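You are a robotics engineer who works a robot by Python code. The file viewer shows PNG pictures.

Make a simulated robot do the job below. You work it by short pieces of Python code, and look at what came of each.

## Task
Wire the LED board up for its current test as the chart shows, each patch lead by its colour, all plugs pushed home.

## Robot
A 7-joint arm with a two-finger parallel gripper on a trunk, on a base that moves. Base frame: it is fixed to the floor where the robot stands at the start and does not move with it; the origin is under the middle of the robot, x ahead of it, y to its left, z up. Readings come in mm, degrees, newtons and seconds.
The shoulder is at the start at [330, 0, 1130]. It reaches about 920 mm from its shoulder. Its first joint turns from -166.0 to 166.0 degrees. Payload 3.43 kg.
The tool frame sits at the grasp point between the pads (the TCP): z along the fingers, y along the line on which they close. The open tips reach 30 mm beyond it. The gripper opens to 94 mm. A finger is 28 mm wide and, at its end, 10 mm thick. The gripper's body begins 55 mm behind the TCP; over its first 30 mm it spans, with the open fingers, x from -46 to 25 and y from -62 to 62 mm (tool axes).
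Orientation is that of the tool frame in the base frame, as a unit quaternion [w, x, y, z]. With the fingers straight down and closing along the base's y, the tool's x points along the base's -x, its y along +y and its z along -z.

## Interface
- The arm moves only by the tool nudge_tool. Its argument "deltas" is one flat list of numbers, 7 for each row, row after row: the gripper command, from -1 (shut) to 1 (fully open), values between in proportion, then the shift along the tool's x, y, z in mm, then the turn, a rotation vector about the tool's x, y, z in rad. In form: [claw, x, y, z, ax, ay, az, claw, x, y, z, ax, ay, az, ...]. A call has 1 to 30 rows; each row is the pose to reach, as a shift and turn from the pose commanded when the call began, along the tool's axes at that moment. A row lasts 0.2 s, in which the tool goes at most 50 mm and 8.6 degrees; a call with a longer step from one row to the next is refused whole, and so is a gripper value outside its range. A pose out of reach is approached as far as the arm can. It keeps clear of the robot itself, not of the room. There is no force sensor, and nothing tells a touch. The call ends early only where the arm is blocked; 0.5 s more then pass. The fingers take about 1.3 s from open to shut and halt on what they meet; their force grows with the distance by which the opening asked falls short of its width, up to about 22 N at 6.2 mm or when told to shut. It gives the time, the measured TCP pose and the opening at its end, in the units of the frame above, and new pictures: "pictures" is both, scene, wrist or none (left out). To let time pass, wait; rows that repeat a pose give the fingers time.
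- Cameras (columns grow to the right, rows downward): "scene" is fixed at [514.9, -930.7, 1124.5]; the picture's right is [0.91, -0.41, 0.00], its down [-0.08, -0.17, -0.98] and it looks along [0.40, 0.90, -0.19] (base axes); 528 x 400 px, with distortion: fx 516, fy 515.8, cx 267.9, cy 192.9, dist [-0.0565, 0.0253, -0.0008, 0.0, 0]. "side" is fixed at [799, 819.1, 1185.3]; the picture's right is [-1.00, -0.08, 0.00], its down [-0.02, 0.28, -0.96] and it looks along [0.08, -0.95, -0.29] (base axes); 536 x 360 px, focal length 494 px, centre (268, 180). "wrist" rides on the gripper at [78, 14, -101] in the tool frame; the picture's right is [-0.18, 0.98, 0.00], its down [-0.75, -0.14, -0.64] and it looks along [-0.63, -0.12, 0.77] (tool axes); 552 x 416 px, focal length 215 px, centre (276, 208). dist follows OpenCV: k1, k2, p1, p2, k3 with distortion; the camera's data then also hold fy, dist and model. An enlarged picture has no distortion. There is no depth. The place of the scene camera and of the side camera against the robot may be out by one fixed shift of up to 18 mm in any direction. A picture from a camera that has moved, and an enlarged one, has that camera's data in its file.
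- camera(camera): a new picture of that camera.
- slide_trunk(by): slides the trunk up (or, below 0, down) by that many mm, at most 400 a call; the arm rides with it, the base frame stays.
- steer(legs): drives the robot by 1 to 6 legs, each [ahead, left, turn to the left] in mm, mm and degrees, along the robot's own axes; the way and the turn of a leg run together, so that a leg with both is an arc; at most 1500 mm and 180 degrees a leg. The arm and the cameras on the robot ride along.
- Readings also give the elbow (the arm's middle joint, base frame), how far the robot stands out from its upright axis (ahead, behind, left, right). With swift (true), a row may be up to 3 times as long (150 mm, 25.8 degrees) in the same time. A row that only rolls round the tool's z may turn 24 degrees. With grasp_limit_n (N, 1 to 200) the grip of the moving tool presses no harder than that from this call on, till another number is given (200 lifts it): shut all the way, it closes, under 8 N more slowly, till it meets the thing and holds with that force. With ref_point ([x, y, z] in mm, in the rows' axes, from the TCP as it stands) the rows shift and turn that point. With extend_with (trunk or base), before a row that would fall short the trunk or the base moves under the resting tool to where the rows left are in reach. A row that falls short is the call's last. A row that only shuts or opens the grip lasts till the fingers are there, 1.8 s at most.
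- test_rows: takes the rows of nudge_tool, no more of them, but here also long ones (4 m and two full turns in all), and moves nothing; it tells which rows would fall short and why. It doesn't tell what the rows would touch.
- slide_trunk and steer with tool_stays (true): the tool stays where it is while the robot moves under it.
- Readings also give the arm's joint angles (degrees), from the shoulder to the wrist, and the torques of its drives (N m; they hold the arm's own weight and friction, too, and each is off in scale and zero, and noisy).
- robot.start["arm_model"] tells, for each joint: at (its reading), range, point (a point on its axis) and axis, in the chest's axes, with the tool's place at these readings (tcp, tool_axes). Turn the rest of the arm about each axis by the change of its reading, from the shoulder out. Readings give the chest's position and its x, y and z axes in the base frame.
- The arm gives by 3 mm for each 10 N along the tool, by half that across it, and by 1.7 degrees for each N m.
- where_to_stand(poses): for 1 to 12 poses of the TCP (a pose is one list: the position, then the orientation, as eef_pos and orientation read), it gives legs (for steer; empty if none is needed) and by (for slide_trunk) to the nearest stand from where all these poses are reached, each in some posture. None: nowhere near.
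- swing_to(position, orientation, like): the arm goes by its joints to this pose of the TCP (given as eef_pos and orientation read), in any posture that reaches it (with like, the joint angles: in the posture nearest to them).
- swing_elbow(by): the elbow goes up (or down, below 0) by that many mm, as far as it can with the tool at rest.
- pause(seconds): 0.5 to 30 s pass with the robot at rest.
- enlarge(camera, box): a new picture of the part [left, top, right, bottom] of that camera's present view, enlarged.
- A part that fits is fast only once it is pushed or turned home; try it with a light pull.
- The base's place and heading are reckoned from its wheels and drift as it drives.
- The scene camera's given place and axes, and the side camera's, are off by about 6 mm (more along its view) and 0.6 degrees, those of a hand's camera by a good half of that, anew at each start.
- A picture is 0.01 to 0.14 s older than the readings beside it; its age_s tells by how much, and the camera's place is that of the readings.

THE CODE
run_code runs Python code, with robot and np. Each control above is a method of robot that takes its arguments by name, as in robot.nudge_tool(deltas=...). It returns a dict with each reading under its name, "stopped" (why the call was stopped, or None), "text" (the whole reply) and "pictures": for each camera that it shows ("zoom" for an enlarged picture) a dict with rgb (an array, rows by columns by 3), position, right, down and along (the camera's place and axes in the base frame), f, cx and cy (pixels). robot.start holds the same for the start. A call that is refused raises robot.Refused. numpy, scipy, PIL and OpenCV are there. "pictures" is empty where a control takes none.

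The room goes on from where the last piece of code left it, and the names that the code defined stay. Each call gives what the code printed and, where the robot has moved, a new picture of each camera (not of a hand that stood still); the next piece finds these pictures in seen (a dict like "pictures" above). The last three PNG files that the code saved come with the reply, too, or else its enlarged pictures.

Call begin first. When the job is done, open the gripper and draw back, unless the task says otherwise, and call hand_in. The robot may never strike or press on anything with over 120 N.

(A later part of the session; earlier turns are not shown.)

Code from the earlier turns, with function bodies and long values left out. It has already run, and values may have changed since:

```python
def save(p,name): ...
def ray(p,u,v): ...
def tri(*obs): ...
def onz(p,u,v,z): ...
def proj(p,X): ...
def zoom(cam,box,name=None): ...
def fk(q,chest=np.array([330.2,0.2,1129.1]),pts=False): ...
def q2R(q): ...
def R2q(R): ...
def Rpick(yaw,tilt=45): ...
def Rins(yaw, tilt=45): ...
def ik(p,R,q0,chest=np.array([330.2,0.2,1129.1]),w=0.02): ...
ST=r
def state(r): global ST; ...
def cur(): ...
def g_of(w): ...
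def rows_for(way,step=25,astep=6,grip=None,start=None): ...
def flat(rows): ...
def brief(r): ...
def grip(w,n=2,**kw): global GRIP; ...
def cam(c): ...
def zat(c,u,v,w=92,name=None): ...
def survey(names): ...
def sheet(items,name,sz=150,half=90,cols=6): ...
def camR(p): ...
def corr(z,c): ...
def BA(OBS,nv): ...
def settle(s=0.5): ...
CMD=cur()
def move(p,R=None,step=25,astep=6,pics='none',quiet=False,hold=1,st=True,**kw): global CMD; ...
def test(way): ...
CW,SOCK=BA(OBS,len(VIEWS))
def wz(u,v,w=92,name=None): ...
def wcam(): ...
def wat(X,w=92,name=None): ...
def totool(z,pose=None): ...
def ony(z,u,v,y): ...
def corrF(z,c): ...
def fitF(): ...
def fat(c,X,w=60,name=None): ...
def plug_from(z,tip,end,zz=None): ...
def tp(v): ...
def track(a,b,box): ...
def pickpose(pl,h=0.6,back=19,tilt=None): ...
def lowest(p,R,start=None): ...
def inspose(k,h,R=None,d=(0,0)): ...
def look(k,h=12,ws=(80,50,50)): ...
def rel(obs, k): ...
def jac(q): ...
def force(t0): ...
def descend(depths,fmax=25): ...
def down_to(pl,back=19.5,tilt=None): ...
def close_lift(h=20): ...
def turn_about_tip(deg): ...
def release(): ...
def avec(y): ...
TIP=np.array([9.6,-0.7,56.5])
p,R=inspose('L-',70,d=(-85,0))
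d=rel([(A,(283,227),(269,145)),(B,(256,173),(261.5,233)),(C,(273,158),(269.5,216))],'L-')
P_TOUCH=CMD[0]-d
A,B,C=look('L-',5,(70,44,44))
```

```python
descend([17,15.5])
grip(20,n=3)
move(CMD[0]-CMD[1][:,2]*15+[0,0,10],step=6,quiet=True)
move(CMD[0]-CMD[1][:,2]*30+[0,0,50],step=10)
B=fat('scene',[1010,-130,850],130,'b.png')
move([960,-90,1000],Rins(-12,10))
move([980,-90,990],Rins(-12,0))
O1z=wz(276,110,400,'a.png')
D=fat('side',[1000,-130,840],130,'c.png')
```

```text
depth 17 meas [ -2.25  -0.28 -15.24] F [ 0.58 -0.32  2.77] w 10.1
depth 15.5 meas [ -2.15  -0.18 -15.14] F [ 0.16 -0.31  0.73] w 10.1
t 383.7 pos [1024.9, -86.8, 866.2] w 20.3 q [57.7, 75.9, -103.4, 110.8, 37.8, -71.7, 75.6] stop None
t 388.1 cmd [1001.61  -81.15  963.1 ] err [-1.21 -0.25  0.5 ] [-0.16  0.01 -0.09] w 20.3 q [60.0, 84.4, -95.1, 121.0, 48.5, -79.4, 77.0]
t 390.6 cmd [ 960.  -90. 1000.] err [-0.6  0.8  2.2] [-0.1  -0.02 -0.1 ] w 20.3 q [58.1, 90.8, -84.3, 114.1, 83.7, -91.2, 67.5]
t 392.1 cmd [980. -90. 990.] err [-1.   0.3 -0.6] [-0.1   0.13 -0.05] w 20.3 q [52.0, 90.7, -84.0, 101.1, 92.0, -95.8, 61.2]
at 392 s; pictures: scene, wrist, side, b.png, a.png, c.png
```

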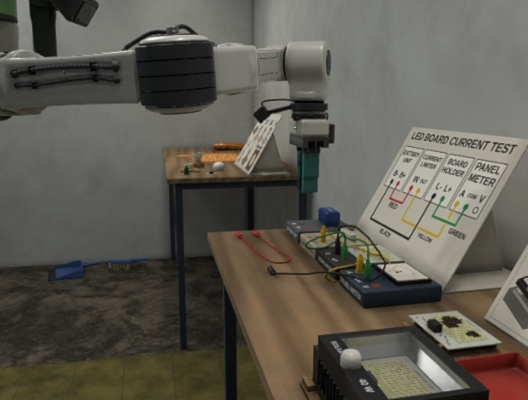

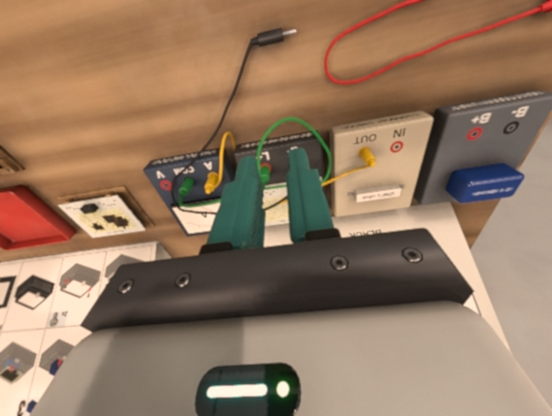

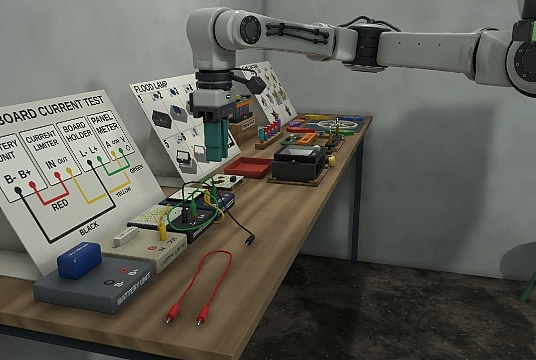

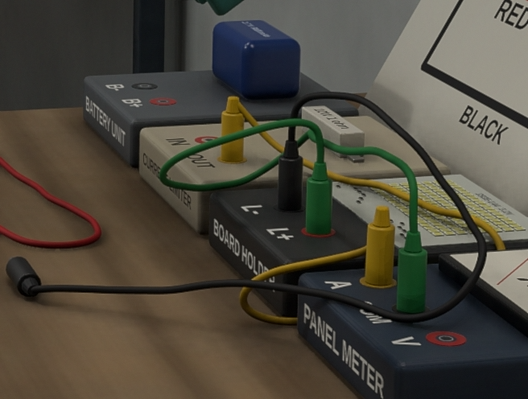

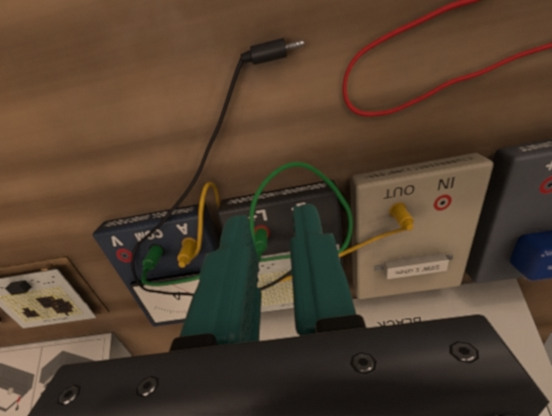

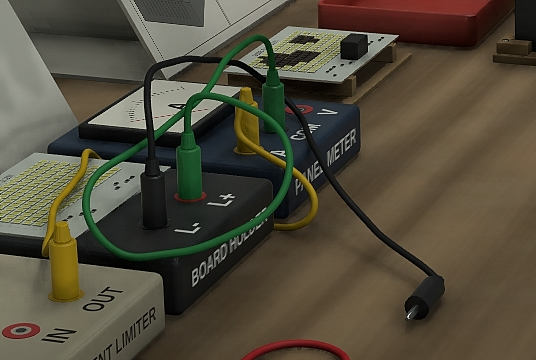

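```python
r2=(np.array([996.8,211.8,806.]),86.4)
grip(26)
p,R=pickpose(r2)
way=[([960,60,990],Rpick(130,15)),(p+[-10,-10,100],R),(p,R)]
test(way)
move(*way[0]);move(*way[1]);move(p+[0,0,25],R,step=15)
Gb=wat(r2[0]-avec(r2[1])*5,110,'a.png');print(ST['elbow'])
```

```text
t 392.8 pos [978.6, -89.6, 991.9] w 26.3 q [51.9, 90.8, -83.9, 101.0, 92.0, -95.9, 61.2] stop None
every row is in reach
t 395.1 cmd [960.  60. 990.] err [-0.8  0.   0.7] [-0.19  0.17  0.06] w 26.3 q [39.6, 86.6, -80.2, 99.0, 102.4, -95.3, 110.9]
t 398.0 cmd [984.57 166.33 930.28] err [ 0.93 -0.83  1.82] [-0.05  0.06 -0.02] w 26.3 q [43.2, 62.8, -76.6, 101.7, 97.2, -61.8, 141.6]
t 400.1 cmd [994.57 176.33 855.28] err [-0.47  0.57  0.12] [ 0.02  0.06 -0.2 ] w 26.3 q [40.6, 57.5, -79.6, 93.9, 94.9, -59.0, 133.6]
[692.5, -177.7, 968.9]
at 400 s; pictures: scene, wrist, side, a.png
```

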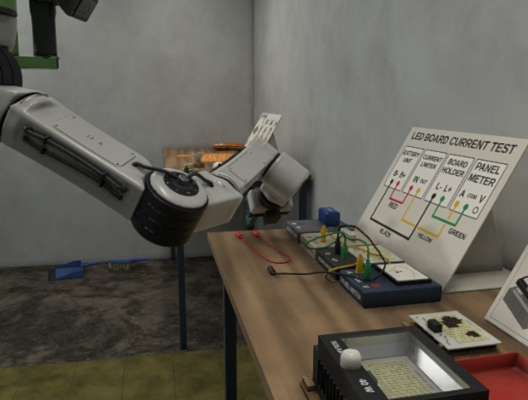

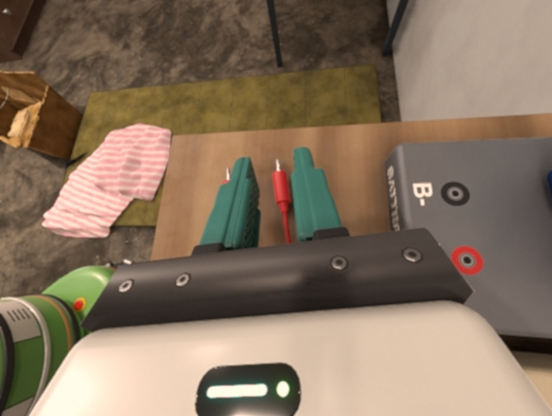

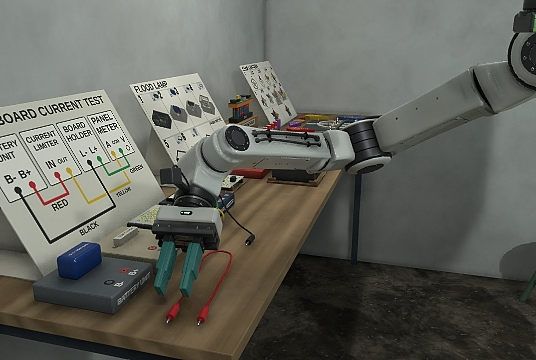

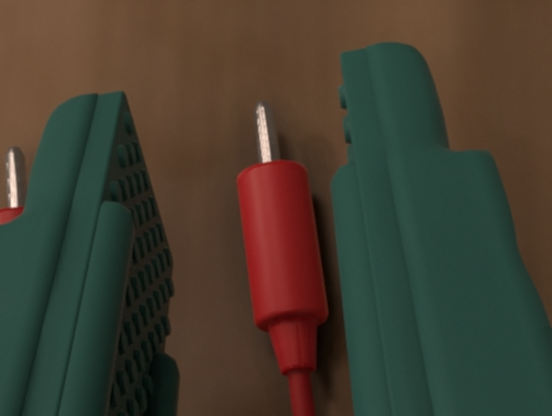

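```python
r2=plug_from(Gb,(261,102),(298,368))
down_to(r2,back=18.7)
close_lift(20)
Hb=wat(tp([0,0,45]),110,'a.png');D=fat('side',tp([0,0,40]),100,'c.png')
print(ony(totool(Hb),260,125,-0.7))
```

```text
tip [997.42 226.62 806.  ] end [995.09 179.18 806.  ] L 47.5 yaw 87.2 front [996.75 212.89 806.  ]
2 [ 0.09 -0.69  2.52] [ 0.15  0.1  -0.16]
1 [ 0.29 -0.69  2.12] [-0.12 -0.07  0.23]
0 [-0.61 -0.69  0.32] [ 0.05 -0.07  0.1 ]
-1 [-0.41 -0.69 -0.18] [ 0.11 -0.04 -0.01]
-2 [ 0.99 -0.19 -1.28] [0.07 0.02 0.02]
t 408.9 cmd [996.01 177.69 828.08] err [ 0.99 -0.29  0.42] [ 0.12  0.01 -0.37] w 26.3 q [39.6, 56.4, -80.5, 90.4, 95.8, -58.2, 129.6]
t 410.5 pos [996.8, 177.7, 828.5] w 10.4 q [39.6, 56.4, -80.6, 90.5, 95.7, -58.2, 129.6] stop None
t 412.6 cmd [996.01 177.69 848.08] err [ 0.99 -0.29  2.02] [ 0.12  0.01 -0.37] w 10.4 q [39.8, 57.6, -79.6, 92.5, 95.7, -59.0, 132.1]
[ 9.01 -0.7  53.96]
at 413 s; pictures: scene, wrist, side, a.png, c.png
```

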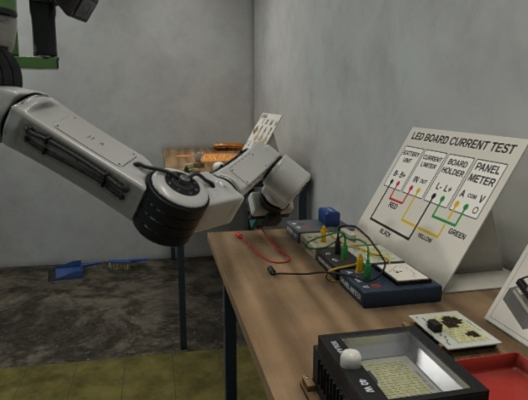

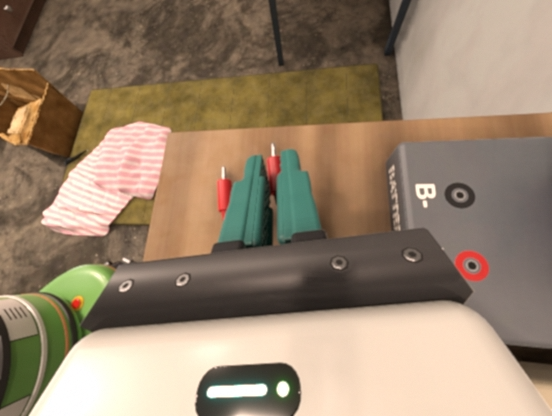

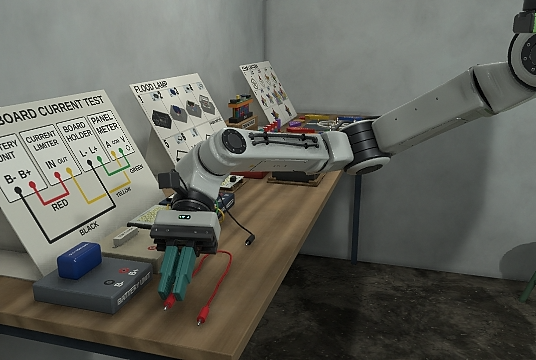

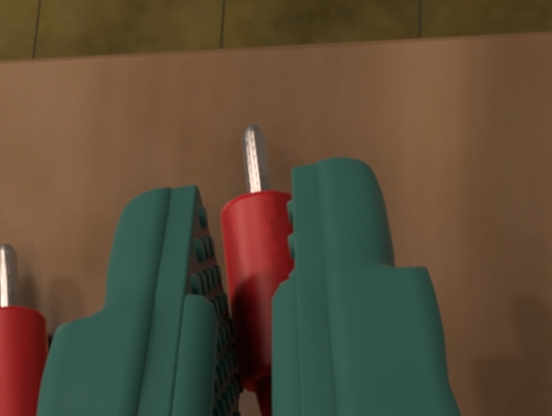

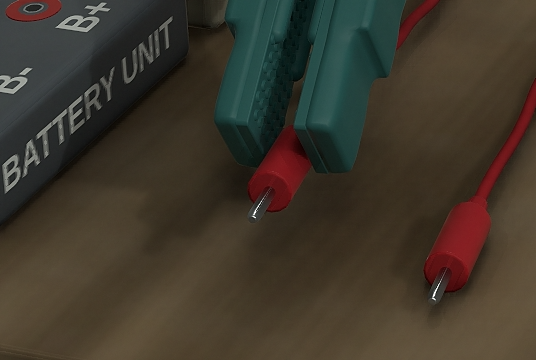

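```python
TIP=np.array([8.7,-0.7,54.6])
move(CMD[0]+[0,-10,60],step=15)
p,R=inspose('B+',55,d=(-70,25));print(p,lowest(p,R));test([(p,R)])
move(p,R,astep=5)
move(*inspose('B+',30,d=(-10,3)),step=12)
move(*inspose('B+',10,d=(0.3,0)),step=8)
A,B,C=look('B+',6,(70,44,50))
for z in (A,B,C): print(proj(z,SOCK['B+']),proj(z,tp(TIP)))
```

```text
t 414.5 cmd [996.01 167.69 908.08] err [-0.01 -1.39  1.22] [ 0.2   0.01 -0.55] w 10.4 q [41.4, 61.7, -76.9, 97.1, 97.8, -61.7, 137.2]
[1001.26  154.01  934.92] [972.91 960.3  955.71 901.95 960.11 958.84 919.15 919.15 895.42 879.41 872.18]
every row is in reach
t 420.1 cmd [1001.26  154.01  934.92] err [-0.26  0.59  1.18] [-0.07  0.14  0.06] w 10.4 q [27.0, 91.3, -108.5, 113.0, 48.7, -80.6, 107.0]
t 422.3 cmd [1061.26  132.01  909.92] err [-0.16 -0.51  1.38] [-0.07  0.14  0.06] w 10.6 q [26.2, 90.2, -109.7, 101.2, 49.4, -73.0, 99.3]
t 424.1 cmd [1071.56  129.01  889.92] err [ 0.14 -2.11  0.78] [-0.07  0.14  0.06] w 10.6 q [25.5, 88.0, -110.6, 97.7, 47.8, -71.1, 98.2]
[269.75 153.07] [261.24 260.73]
[263.13 227.47] [270.25 177.41]
[270.92 216.64] [267.7  145.12]
at 425 s; pictures: scene, wrist, side, a.png, b.png, c.png
```

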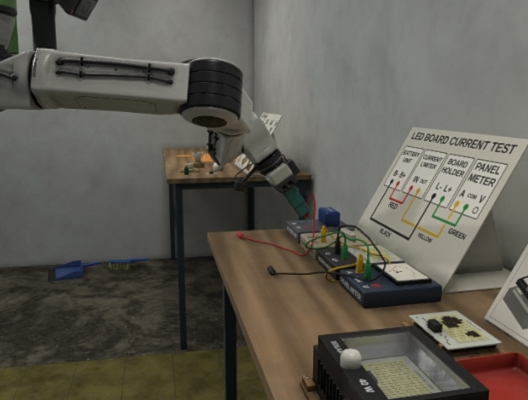

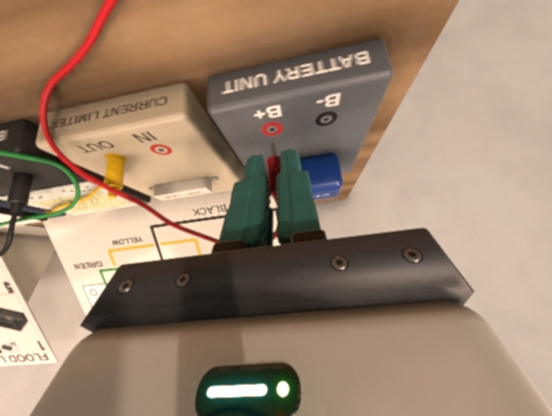

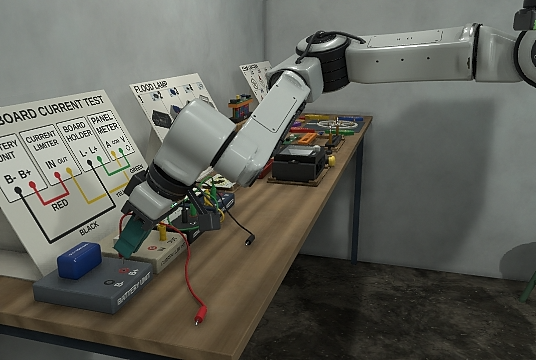

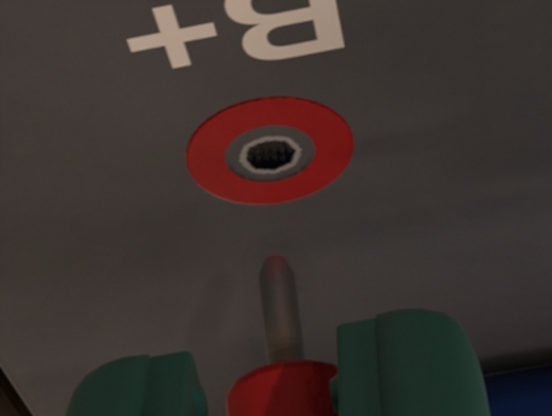

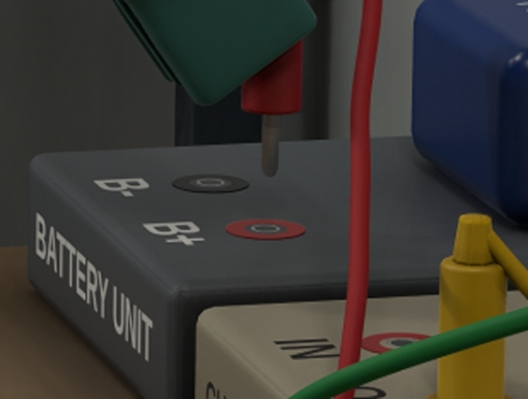

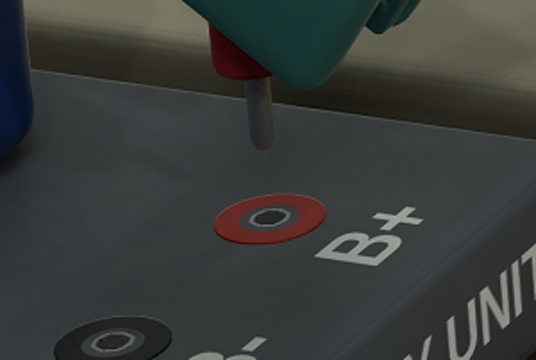

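```python
d=rel([(A,(275,255),(270,155)),(B,(270,177),(265,229)),(C,(263,151),(270,217.5))],'B+')
d2=rel([(A,(286,370),(270,155)),(B,(271.5,110),(265,229)),(C,(256,66),(270,217.5))],'B+')
P_TOUCH=CMD[0]-d
move(P_TOUCH+[0,0,2],step=3);T0=np.array(ST['joint torques'])
descend([0,2,4,6],6)
A,B,C=look('B+',5,(70,44,50))
```

```text
tip-socket [ 0.4  -0.7  10.57] [0.21, 0.22, 0.03]
tip-socket [ 0.16 -0.89 23.86] [1.28, 0.78, 0.51]
t 429.2 cmd [1071.16  129.71  881.35] err [ 0.14 -0.11  0.15] [-0.07  0.14  0.06] w 10.6 q [25.3, 87.1, -111.1, 97.3, 46.9, -70.9, 98.5]
depth 0 meas [ 0.64 -1.41  2.45] F [ 0.29 -0.1  -0.07] w 10.6
depth 2 meas [-0.06 -0.01 -0.45] F [ 0.25 -0.03  0.03] w 10.6
depth 4 meas [ 0.54  0.09 -2.55] F [-0.36 -0.4   1.98] w 10.6
depth 6 meas [ 0.64 -1.51 -3.35] F [-0.93 -0.81  3.68] w 10.6
at 435 s; pictures: scene, wrist, side, a.png, b.png, c.png
```

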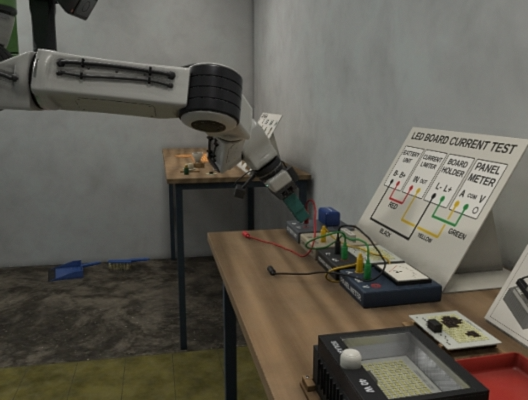

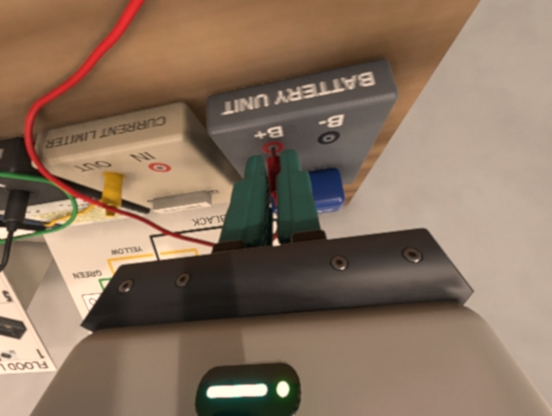

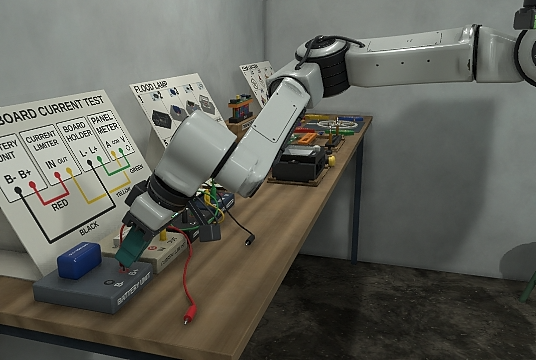

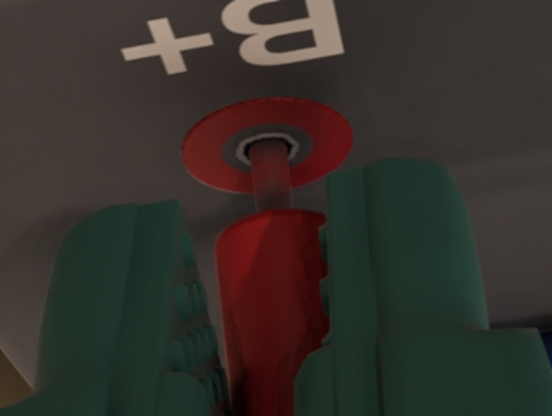

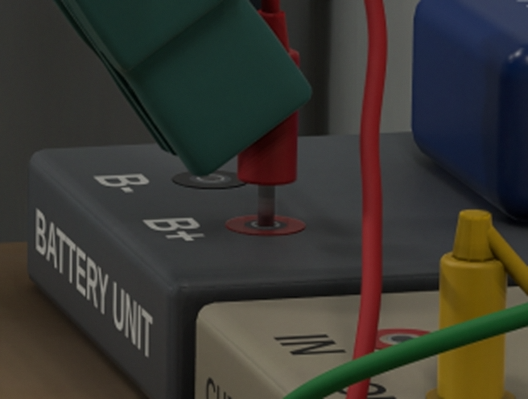

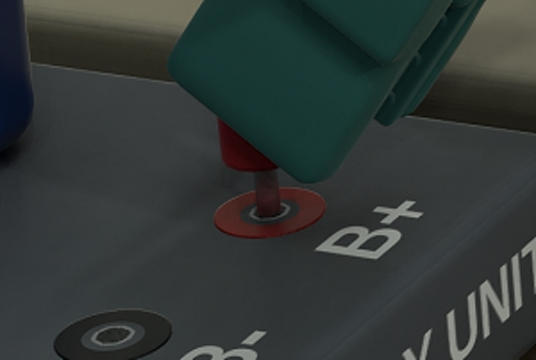

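```python
descend([8,10,12,14,16,17.5,19,20.5,22,23.5,25],16)
A,B,C=look('B+',5,(70,44,50))
```

```text
depth 8 meas [-0.46  0.09 -5.05] F [-0.87 -0.92  3.29] w 10.6
depth 10 meas [-1.36 -0.41 -6.85] F [-1.   -1.02  4.89] w 10.6
depth 12 meas [ 0.24 -0.11 -7.95] F [-1.21 -1.18  6.44] w 10.6
depth 14 meas [ 0.24 -0.31 -8.65] F [-2.07 -1.4   8.95] w 10.6
depth 16 meas [ 0.44  0.19 -9.15] F [-2.62 -1.54 10.88] w 10.7
depth 17.5 meas [ 0.54 -0.71 -9.75] F [-2.31 -1.67 12.22] w 10.7
depth 19 meas [  0.14  -1.11 -13.25] F [-2.26 -1.57  9.37] w 10.7
depth 20.5 meas [  0.94  -1.01 -14.35] F [-2.64 -1.69 12.41] w 10.7
depth 22 meas [  0.94  -1.01 -14.45] F [-3.18 -1.86 15.71] w 10.7
depth 23.5 meas [  0.74  -0.91 -14.55] F [-1.76 -2.31 16.89] w 10.7
force limit
at 450 s; pictures: scene, wrist, side, a.png, b.png, c.png
```

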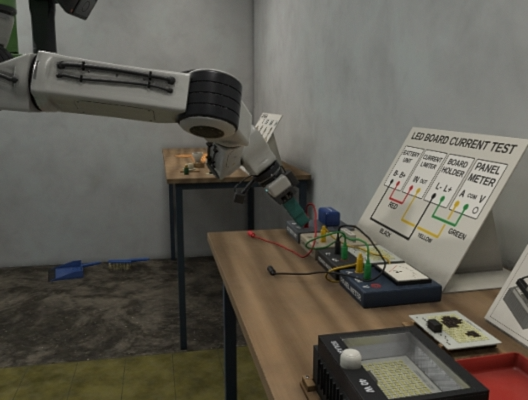

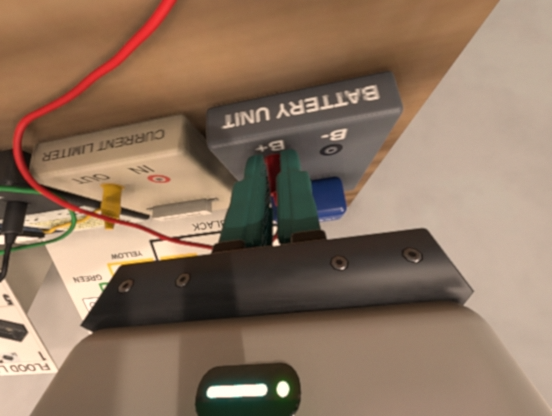

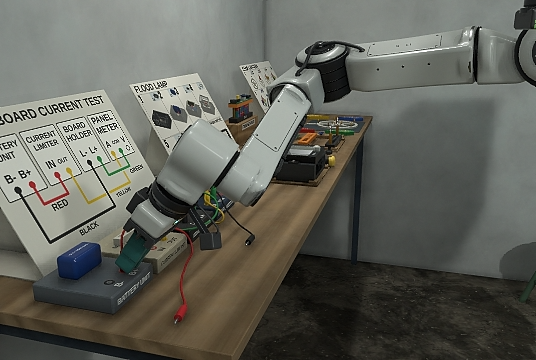

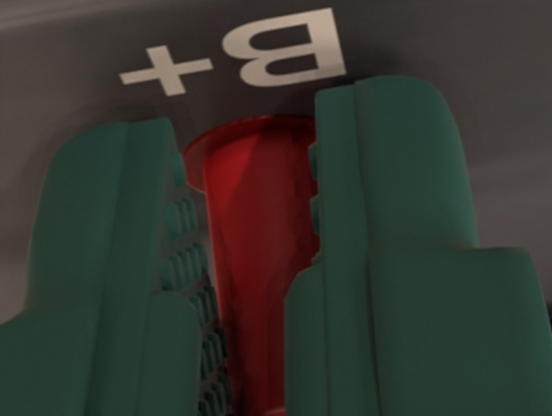

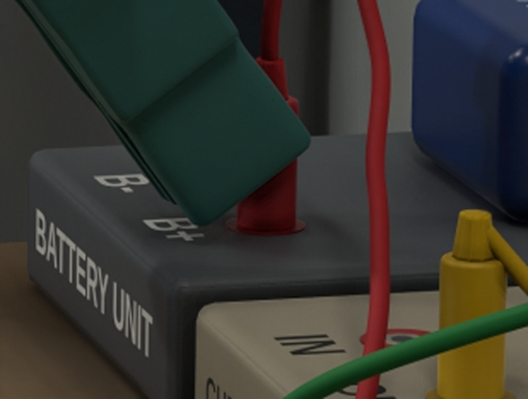

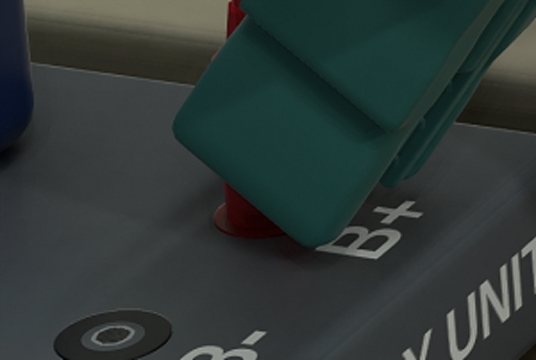

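```python
descend([17,15.3])
release()
B=fat('side',SOCK['B+']+[0,0,12],60,'b.png')
move([1000,150,990],Rins(-12,10))
move([1010,170,950],Rins(-12,0))
O1z=wz(276,110,400,'a.png')
D=fat('side',[1020,120,830],170,'c.png')
```

```text
depth 17 meas [  0.94  -1.11 -14.35] F [ 1.36 -1.36  5.14] w 10.7
depth 15.3 meas [  0.94  -1.11 -14.25] F [ 2.5  -1.48  1.35] w 10.6
t 454.3 pos [1071.0, 128.3, 865.6] w 22.5 q [24.9, 85.4, -112.2, 96.0, 45.2, -70.0, 99.0] stop None
t 458.2 cmd [1037.5   136.87  948.2 ] err [0.2  1.13 1.  ] [-0.04  0.14 -0.05] w 22.5 q [28.0, 92.3, -105.1, 107.7, 51.8, -78.7, 100.1]
t 460.4 cmd [1000.  150.  990.] err [-0.6  0.2  1.1] [ 0.24 -0.06 -0.07] w 22.5 q [26.4, 96.5, -93.9, 101.1, 85.5, -84.2, 87.2]
t 461.9 cmd [1010.  170.  950.] err [-1.4 -0.3 -0.1] [ 0.11 -0.01 -0.06] w 22.5 q [20.6, 91.5, -93.7, 88.7, 91.6, -86.2, 80.1]
at 462 s; pictures: scene, wrist, side, b.png, a.png, c.png
```

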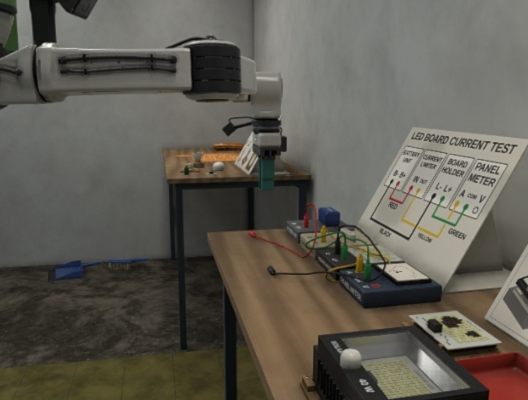

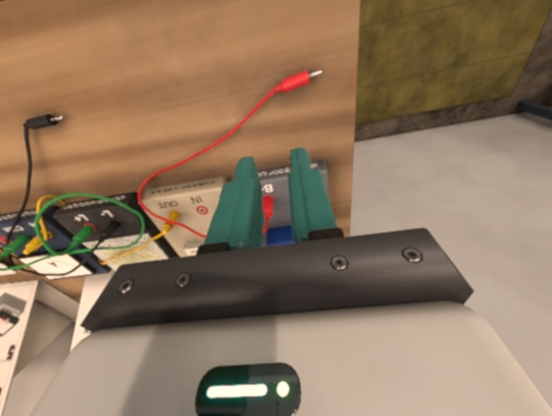

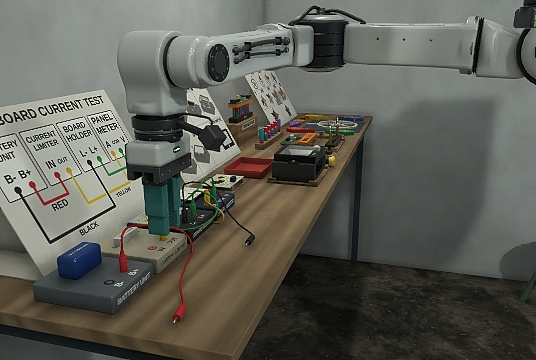

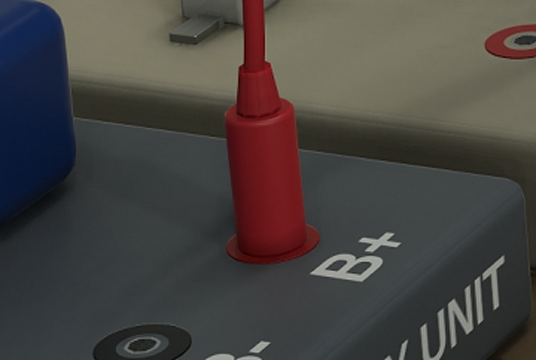

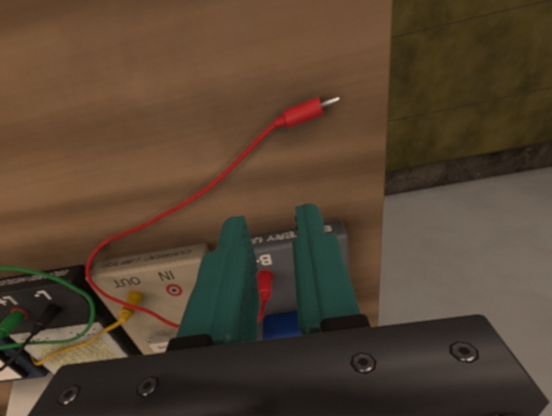

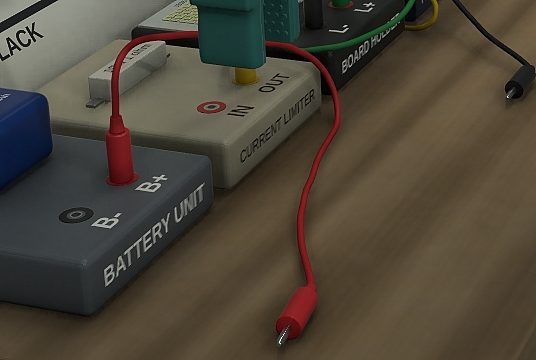

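```python
r1=plug_from(O1z,(339,99),(276,123))
grip(26)
p,R=pickpose(r1)
way=[([970,190,970],Rpick(r1[1],10)),(p+[-15,0,90],R),(p,R)]
test(way)
move(*way[0]);move(*way[1]);move(p+[0,0,25],R,step=15)
Gb=wat(r1[0]-avec(r1[1])*5,110,'a.png');print(ST['elbow'])
D=fat('side',[1020,120,850],170,'c.png')
```

```text
tip [988.44 224.99 806.  ] end [985.11 178.67 806.  ] L 46.4 yaw 85.9 front [987.49 211.81 806.  ]
t 462.4 pos [1008.9, 169.7, 950.5] w 26.3 q [20.5, 91.6, -93.6, 88.6, 91.6, -86.3, 80.1] stop None
every row is in reach
t 466.3 cmd [970. 190. 970.] err [-0.  -0.4  2.1] [0.16 0.27 0.08] w 26.3 q [26.6, 93.0, -91.0, 100.5, 95.1, -78.5, 167.7]
t 469.5 cmd [969.94 176.35 920.28] err [-0.84  0.45  1.02] [-0.16  0.04  0.03] w 26.3 q [45.0, 66.9, -84.2, 105.1, 98.2, -53.9, 143.8]
t 471.6 cmd [984.94 176.35 855.28] err [0.06 1.15 1.02] [-0.16  0.04  0.03] w 26.3 q [42.7, 61.8, -86.0, 96.7, 97.7, -53.0, 135.2]
[696.9, -196.8, 993.5]
at 472 s; pictures: scene, wrist, side, a.png, c.png
```

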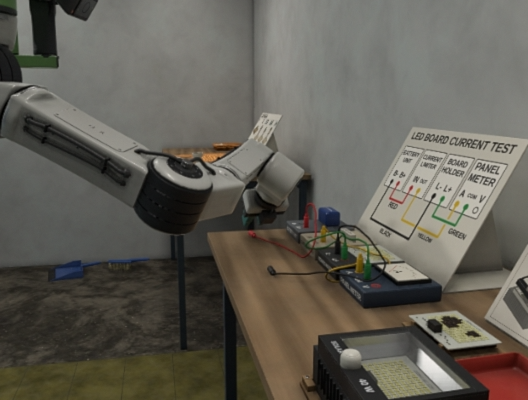

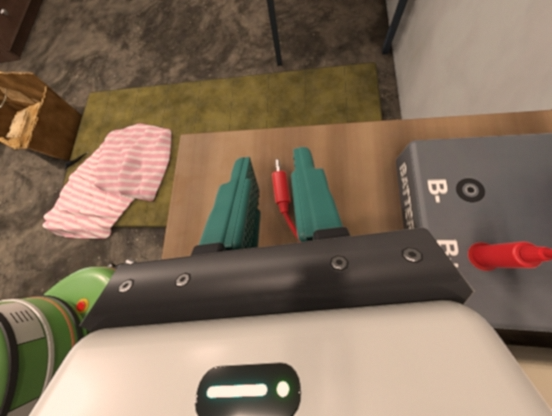

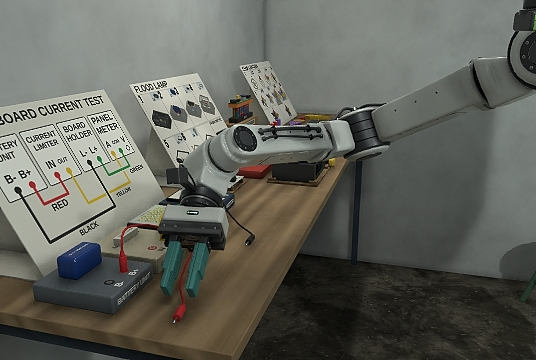

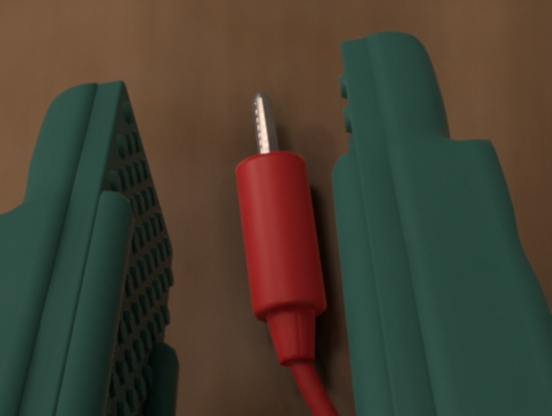

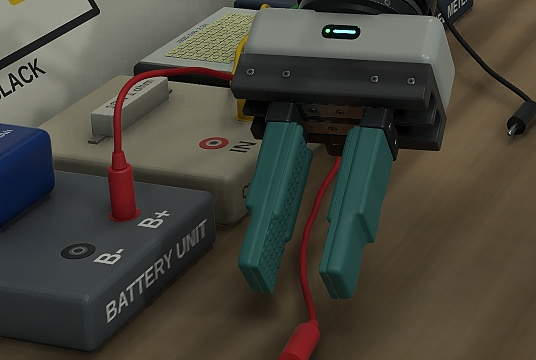

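```python
r1=plug_from(Gb,(260,93),(297,359))
down_to((r1[0]-[1,0,0],r1[1]),back=18.7)
Gb=wat(tp([0,0,45]),110,'a.png');D=fat('side',tp([0,0,30]),100,'c.png')
```

```text
tip [988.4  228.08 806.  ] end [985.67 180.79 806.  ] L 47.4 yaw 86.7 front [987.61 214.42 806.  ]
2 [ 0.22 -0.93  3.12] [-0.26 -0.22  0.39]
1 [-0.68  0.27  2.72] [-0.18 -0.23  0.31]
0 [-1.28  0.47  1.82] [-0.17 -0.19  0.22]
-1 [-0.08 -0.63  0.62] [-0.12 -0.08  0.26]
-2 [-0.08  0.77 -1.18] [-0.08 -0.21  0.31]
t 480.6 cmd [985.58 179.23 828.21] err [-0.08  0.77  0.39] [-0.24 -0.04 -0.46] w 26.3 q [41.7, 59.9, -87.1, 93.6, 97.8, -52.3, 131.6]
at 481 s; pictures: scene, wrist, side, a.png, c.png
```

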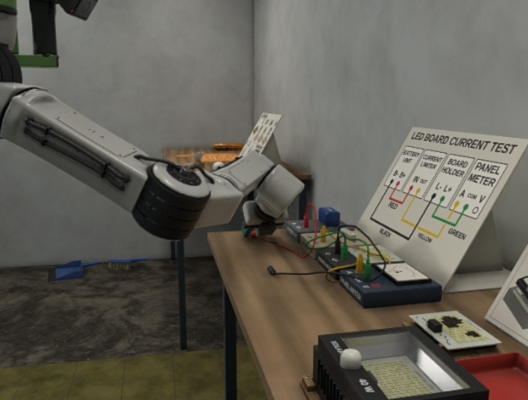

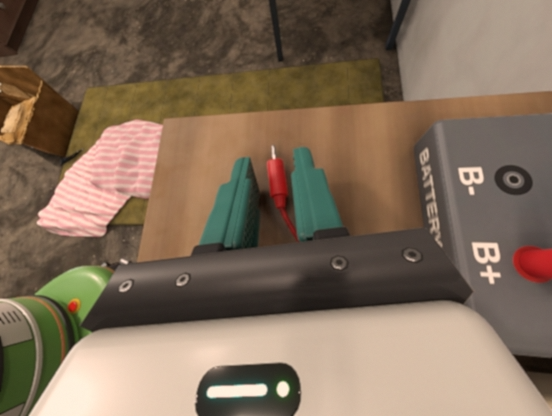

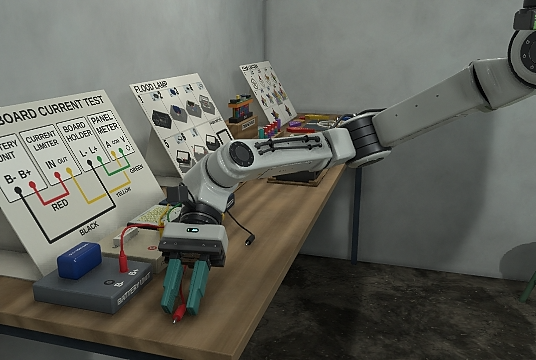

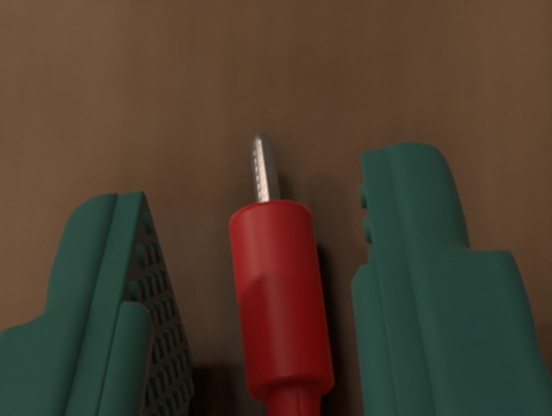

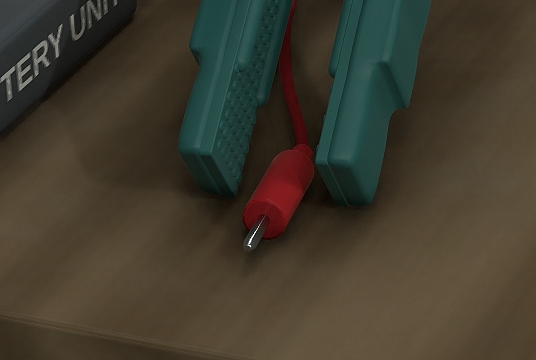

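```python
move(CMD[0]-avec(r1[1])*1.0+[0,0,-0.4])
close_lift(20)
Hb=wat(tp([0,0,45]),110)
move(CMD[0]+[0,-10,60],step=15)
p,R=inspose('IN',70,d=(-75,80));print(p,lowest(p,R));test([(p,R)])
move(p,R,astep=5)
move(*inspose('IN',60,d=(-35,10)),step=12)
S=fat('scene',[1050,0,860],110,'b.png');D=fat('side',[1050,30,860],150,'c.png')
```

```text
t 481.7 cmd [985.52 178.23 827.81] err [ 0.08 -0.43  1.69] [-0.24 -0.04 -0.46] w 26.3 q [41.8, 59.8, -87.0, 93.5, 98.0, -52.5, 131.3]
t 482.9 pos [985.3, 178.7, 829.8] w 10.4 q [41.8, 59.8, -87.0, 93.6, 97.9, -52.5, 131.4] stop None
t 484.9 cmd [985.52 178.23 847.81] err [0.08 1.07 1.19] [-0.27  0.07 -0.31] w 10.4 q [42.1, 61.1, -86.0, 95.4, 97.9, -53.2, 133.7]
t 487.0 cmd [985.52 168.23 907.81] err [-0.22  0.87  2.19] [-0.24 -0.04 -0.46] w 10.4 q [43.7, 66.2, -83.3, 100.1, 100.5, -55.2, 138.8]
[977.49 120.97 949.93] [987.92 975.3  970.72 901.67 959.83 959.83 918.88 918.88 901.92 879.13 879.02]
every row is in reach
t 492.8 cmd [977.49 120.97 949.93] err [-1.59 -0.17  1.87] [-0.09 -0.   -0.31] w 10.4 q [32.5, 98.9, -109.8, 121.7, 52.2, -78.3, 110.7]
t 495.4 cmd [1017.49   50.97  939.93] err [-0.59 -0.17  0.57] [ 0.02 -0.01 -0.28] w 10.4 q [39.4, 98.4, -112.4, 116.5, 50.0, -69.7, 102.6]
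at 495 s; pictures: scene, wrist, side, b.png, c.png
```

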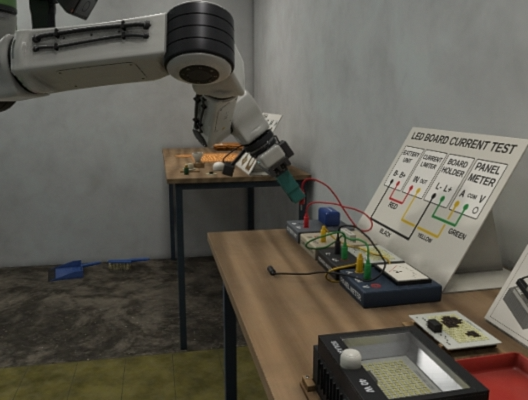

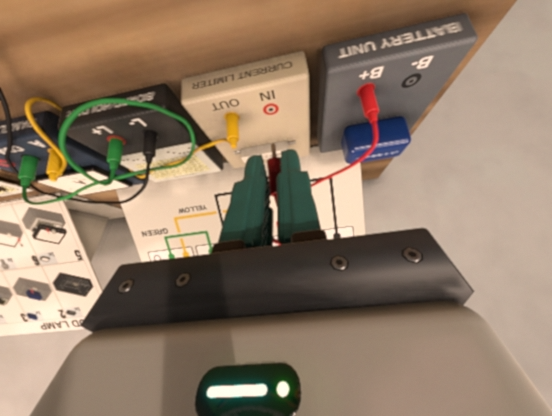

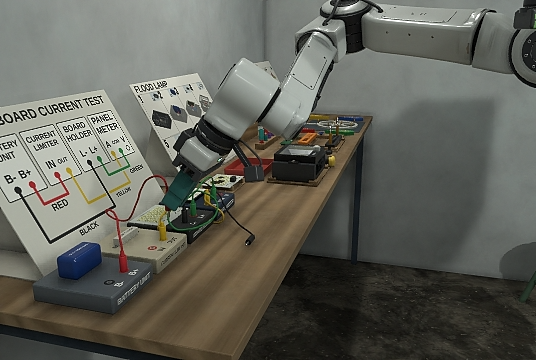

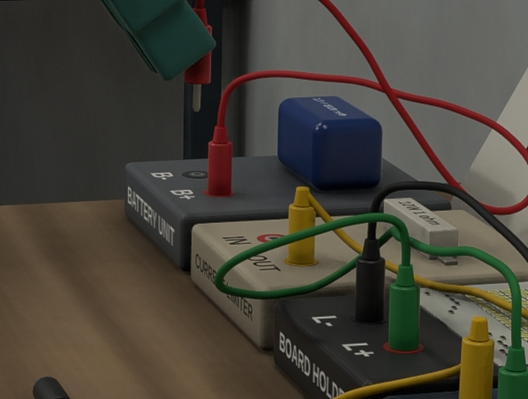

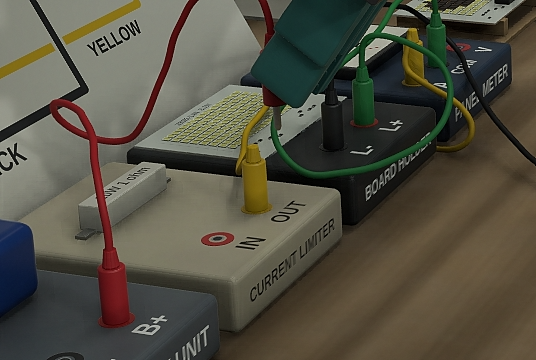

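```python
move(*inspose('IN',25,d=(-5,2)),step=10)
move(*inspose('IN',9,d=(0.3,0.3)),step=6)
A,B,C=look('IN',6,(70,44,48))
for z in (A,B,C): print(proj(z,SOCK['IN']),proj(z,tp(TIP)))
```

```text
t 497.2 cmd [1047.49   42.97  904.93] err [ 0.21 -0.97  1.77] [ 0.08 -0.13 -0.13] w 10.4 q [37.5, 94.0, -114.6, 108.4, 47.5, -66.3, 99.4]
t 498.7 cmd [1052.79   41.27  888.93] err [-1.89  0.63  1.67] [-0.02 -0.01 -0.17] w 10.4 q [36.9, 93.8, -116.0, 106.9, 47.0, -64.7, 99.7]
[269.91 153.26] [283.38 240.28]
[262.65 229.83] [253.71 174.05]
[270.08 215.04] [273.46 155.56]
at 499 s; pictures: scene, wrist, side, a.png, b.png, c.png
```

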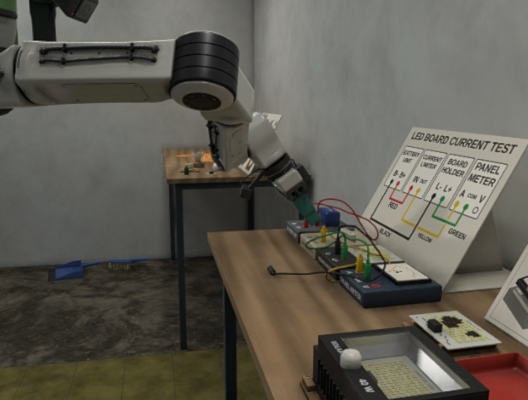

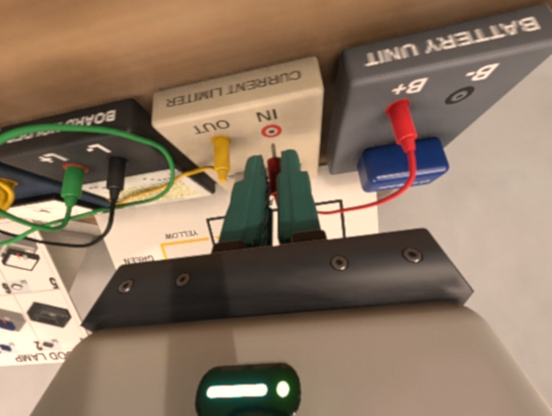

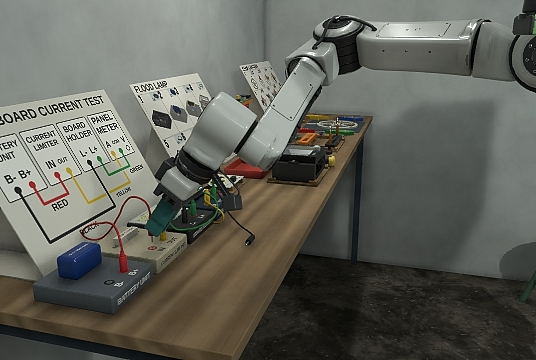

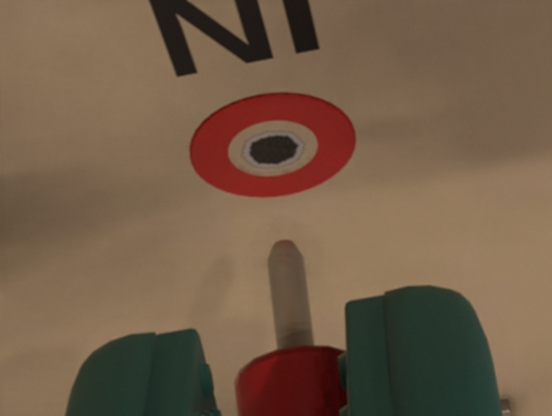

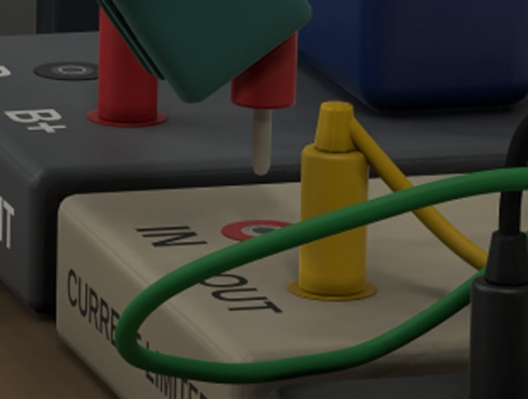

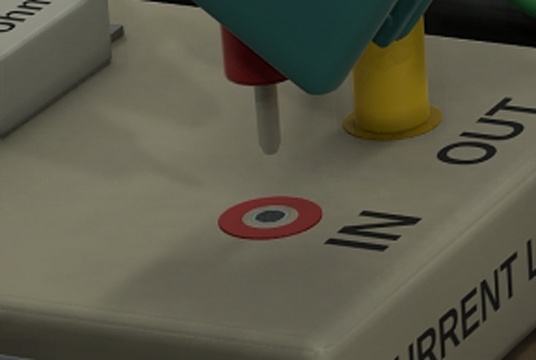

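```python
d=rel([(A,(284,240),(273,149.5)),(B,(261,176),(263.5,230.5)),(C,(270,155),(270,216))],'IN')
P_TOUCH=CMD[0]-d
move(P_TOUCH+[0,0,2],step=3);T0=np.array(ST['joint torques'])
descend([0,2,4,6],6)
A,B,C=look('IN',5,(70,44,48))
```

```text
tip-socket [-0.76  0.21 10.47] [0.1, 0.06, 0.09]
t 500.1 cmd [1053.54   41.06  880.46] err [-0.04 -1.16  2.44] [ 0.02 -0.01 -0.28] w 10.4 q [36.7, 92.9, -116.5, 106.3, 46.1, -64.5, 99.8]
depth 0 meas [-1.14 -0.86  1.54] F [-0.06  0.02  0.08] w 10.4
depth 2 meas [0.06 0.34 0.54] F [-0.29 -0.01  0.27] w 10.4
depth 4 meas [-0.64 -1.06 -1.66] F [-0.52 -0.44  1.66] w 10.4
depth 6 meas [-0.84  0.44 -2.86] F [-0.69 -0.4   3.07] w 10.4
at 504 s; pictures: scene, wrist, side, a.png, b.png, c.png
```

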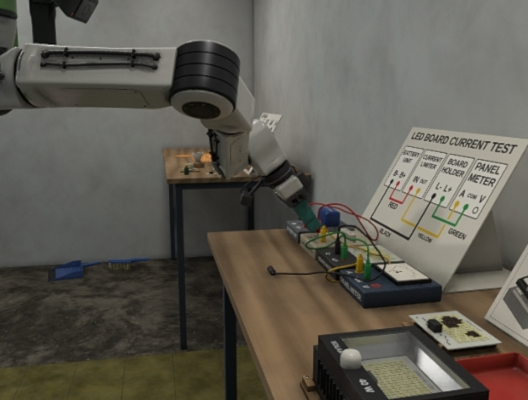

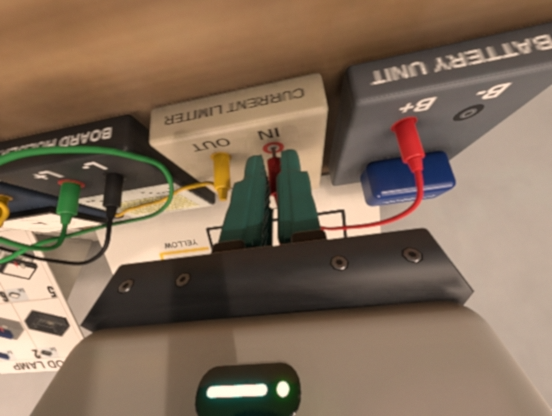

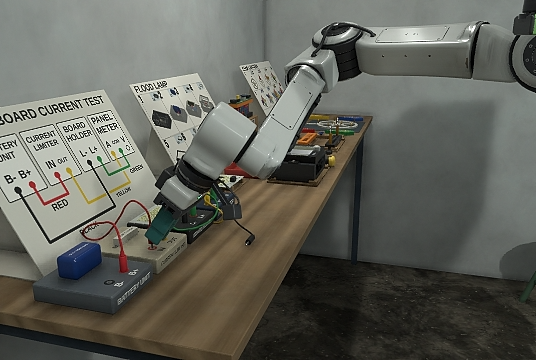

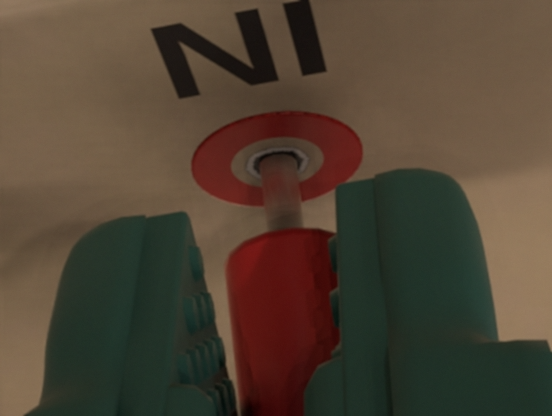

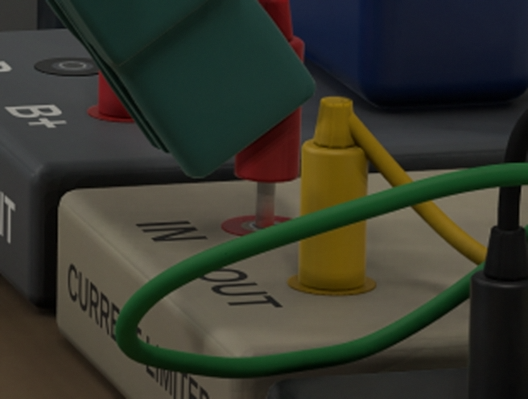

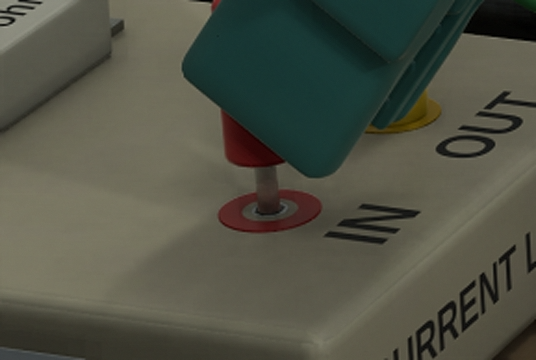

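```python
descend([8,10,12,14,16,17.5,19,20.5,22,23.5,25],15.5)
A,B,C=look('IN',5,(70,44,48))
```

```text
depth 8 meas [-0.64 -0.76 -4.66] F [-1.19 -0.5   3.23] w 10.4
depth 10 meas [-0.24 -0.06 -6.36] F [ 0.91 -0.87  4.07] w 10.4
depth 12 meas [-0.84 -0.26 -8.46] F [-1.41 -0.69  6.27] w 10.4
depth 14 meas [-1.34  0.04 -9.46] F [-2.15 -0.86  8.91] w 10.4
depth 16 meas [-1.34 -0.56 -8.46] F [-2.24 -1.06 10.68] w 10.4
depth 17.5 meas [-0.64 -0.06 -8.96] F [-2.25 -1.1  12.14] w 10.4
depth 19 meas [ -0.84   1.04 -12.56] F [-2.32 -0.94  9.47] w 10.4
depth 20.5 meas [ -0.44   0.34 -12.86] F [-0.6  -1.28 10.52] w 10.4
depth 22 meas [ -0.54   0.24 -12.96] F [-0.6  -1.75 12.  ] w 10.3
depth 23.5 meas [ -0.64   0.24 -13.36] F [-1.88 -1.49 16.11] w 10.3
force limit
at 514 s; pictures: scene, wrist, side, a.png, b.png, c.png
```

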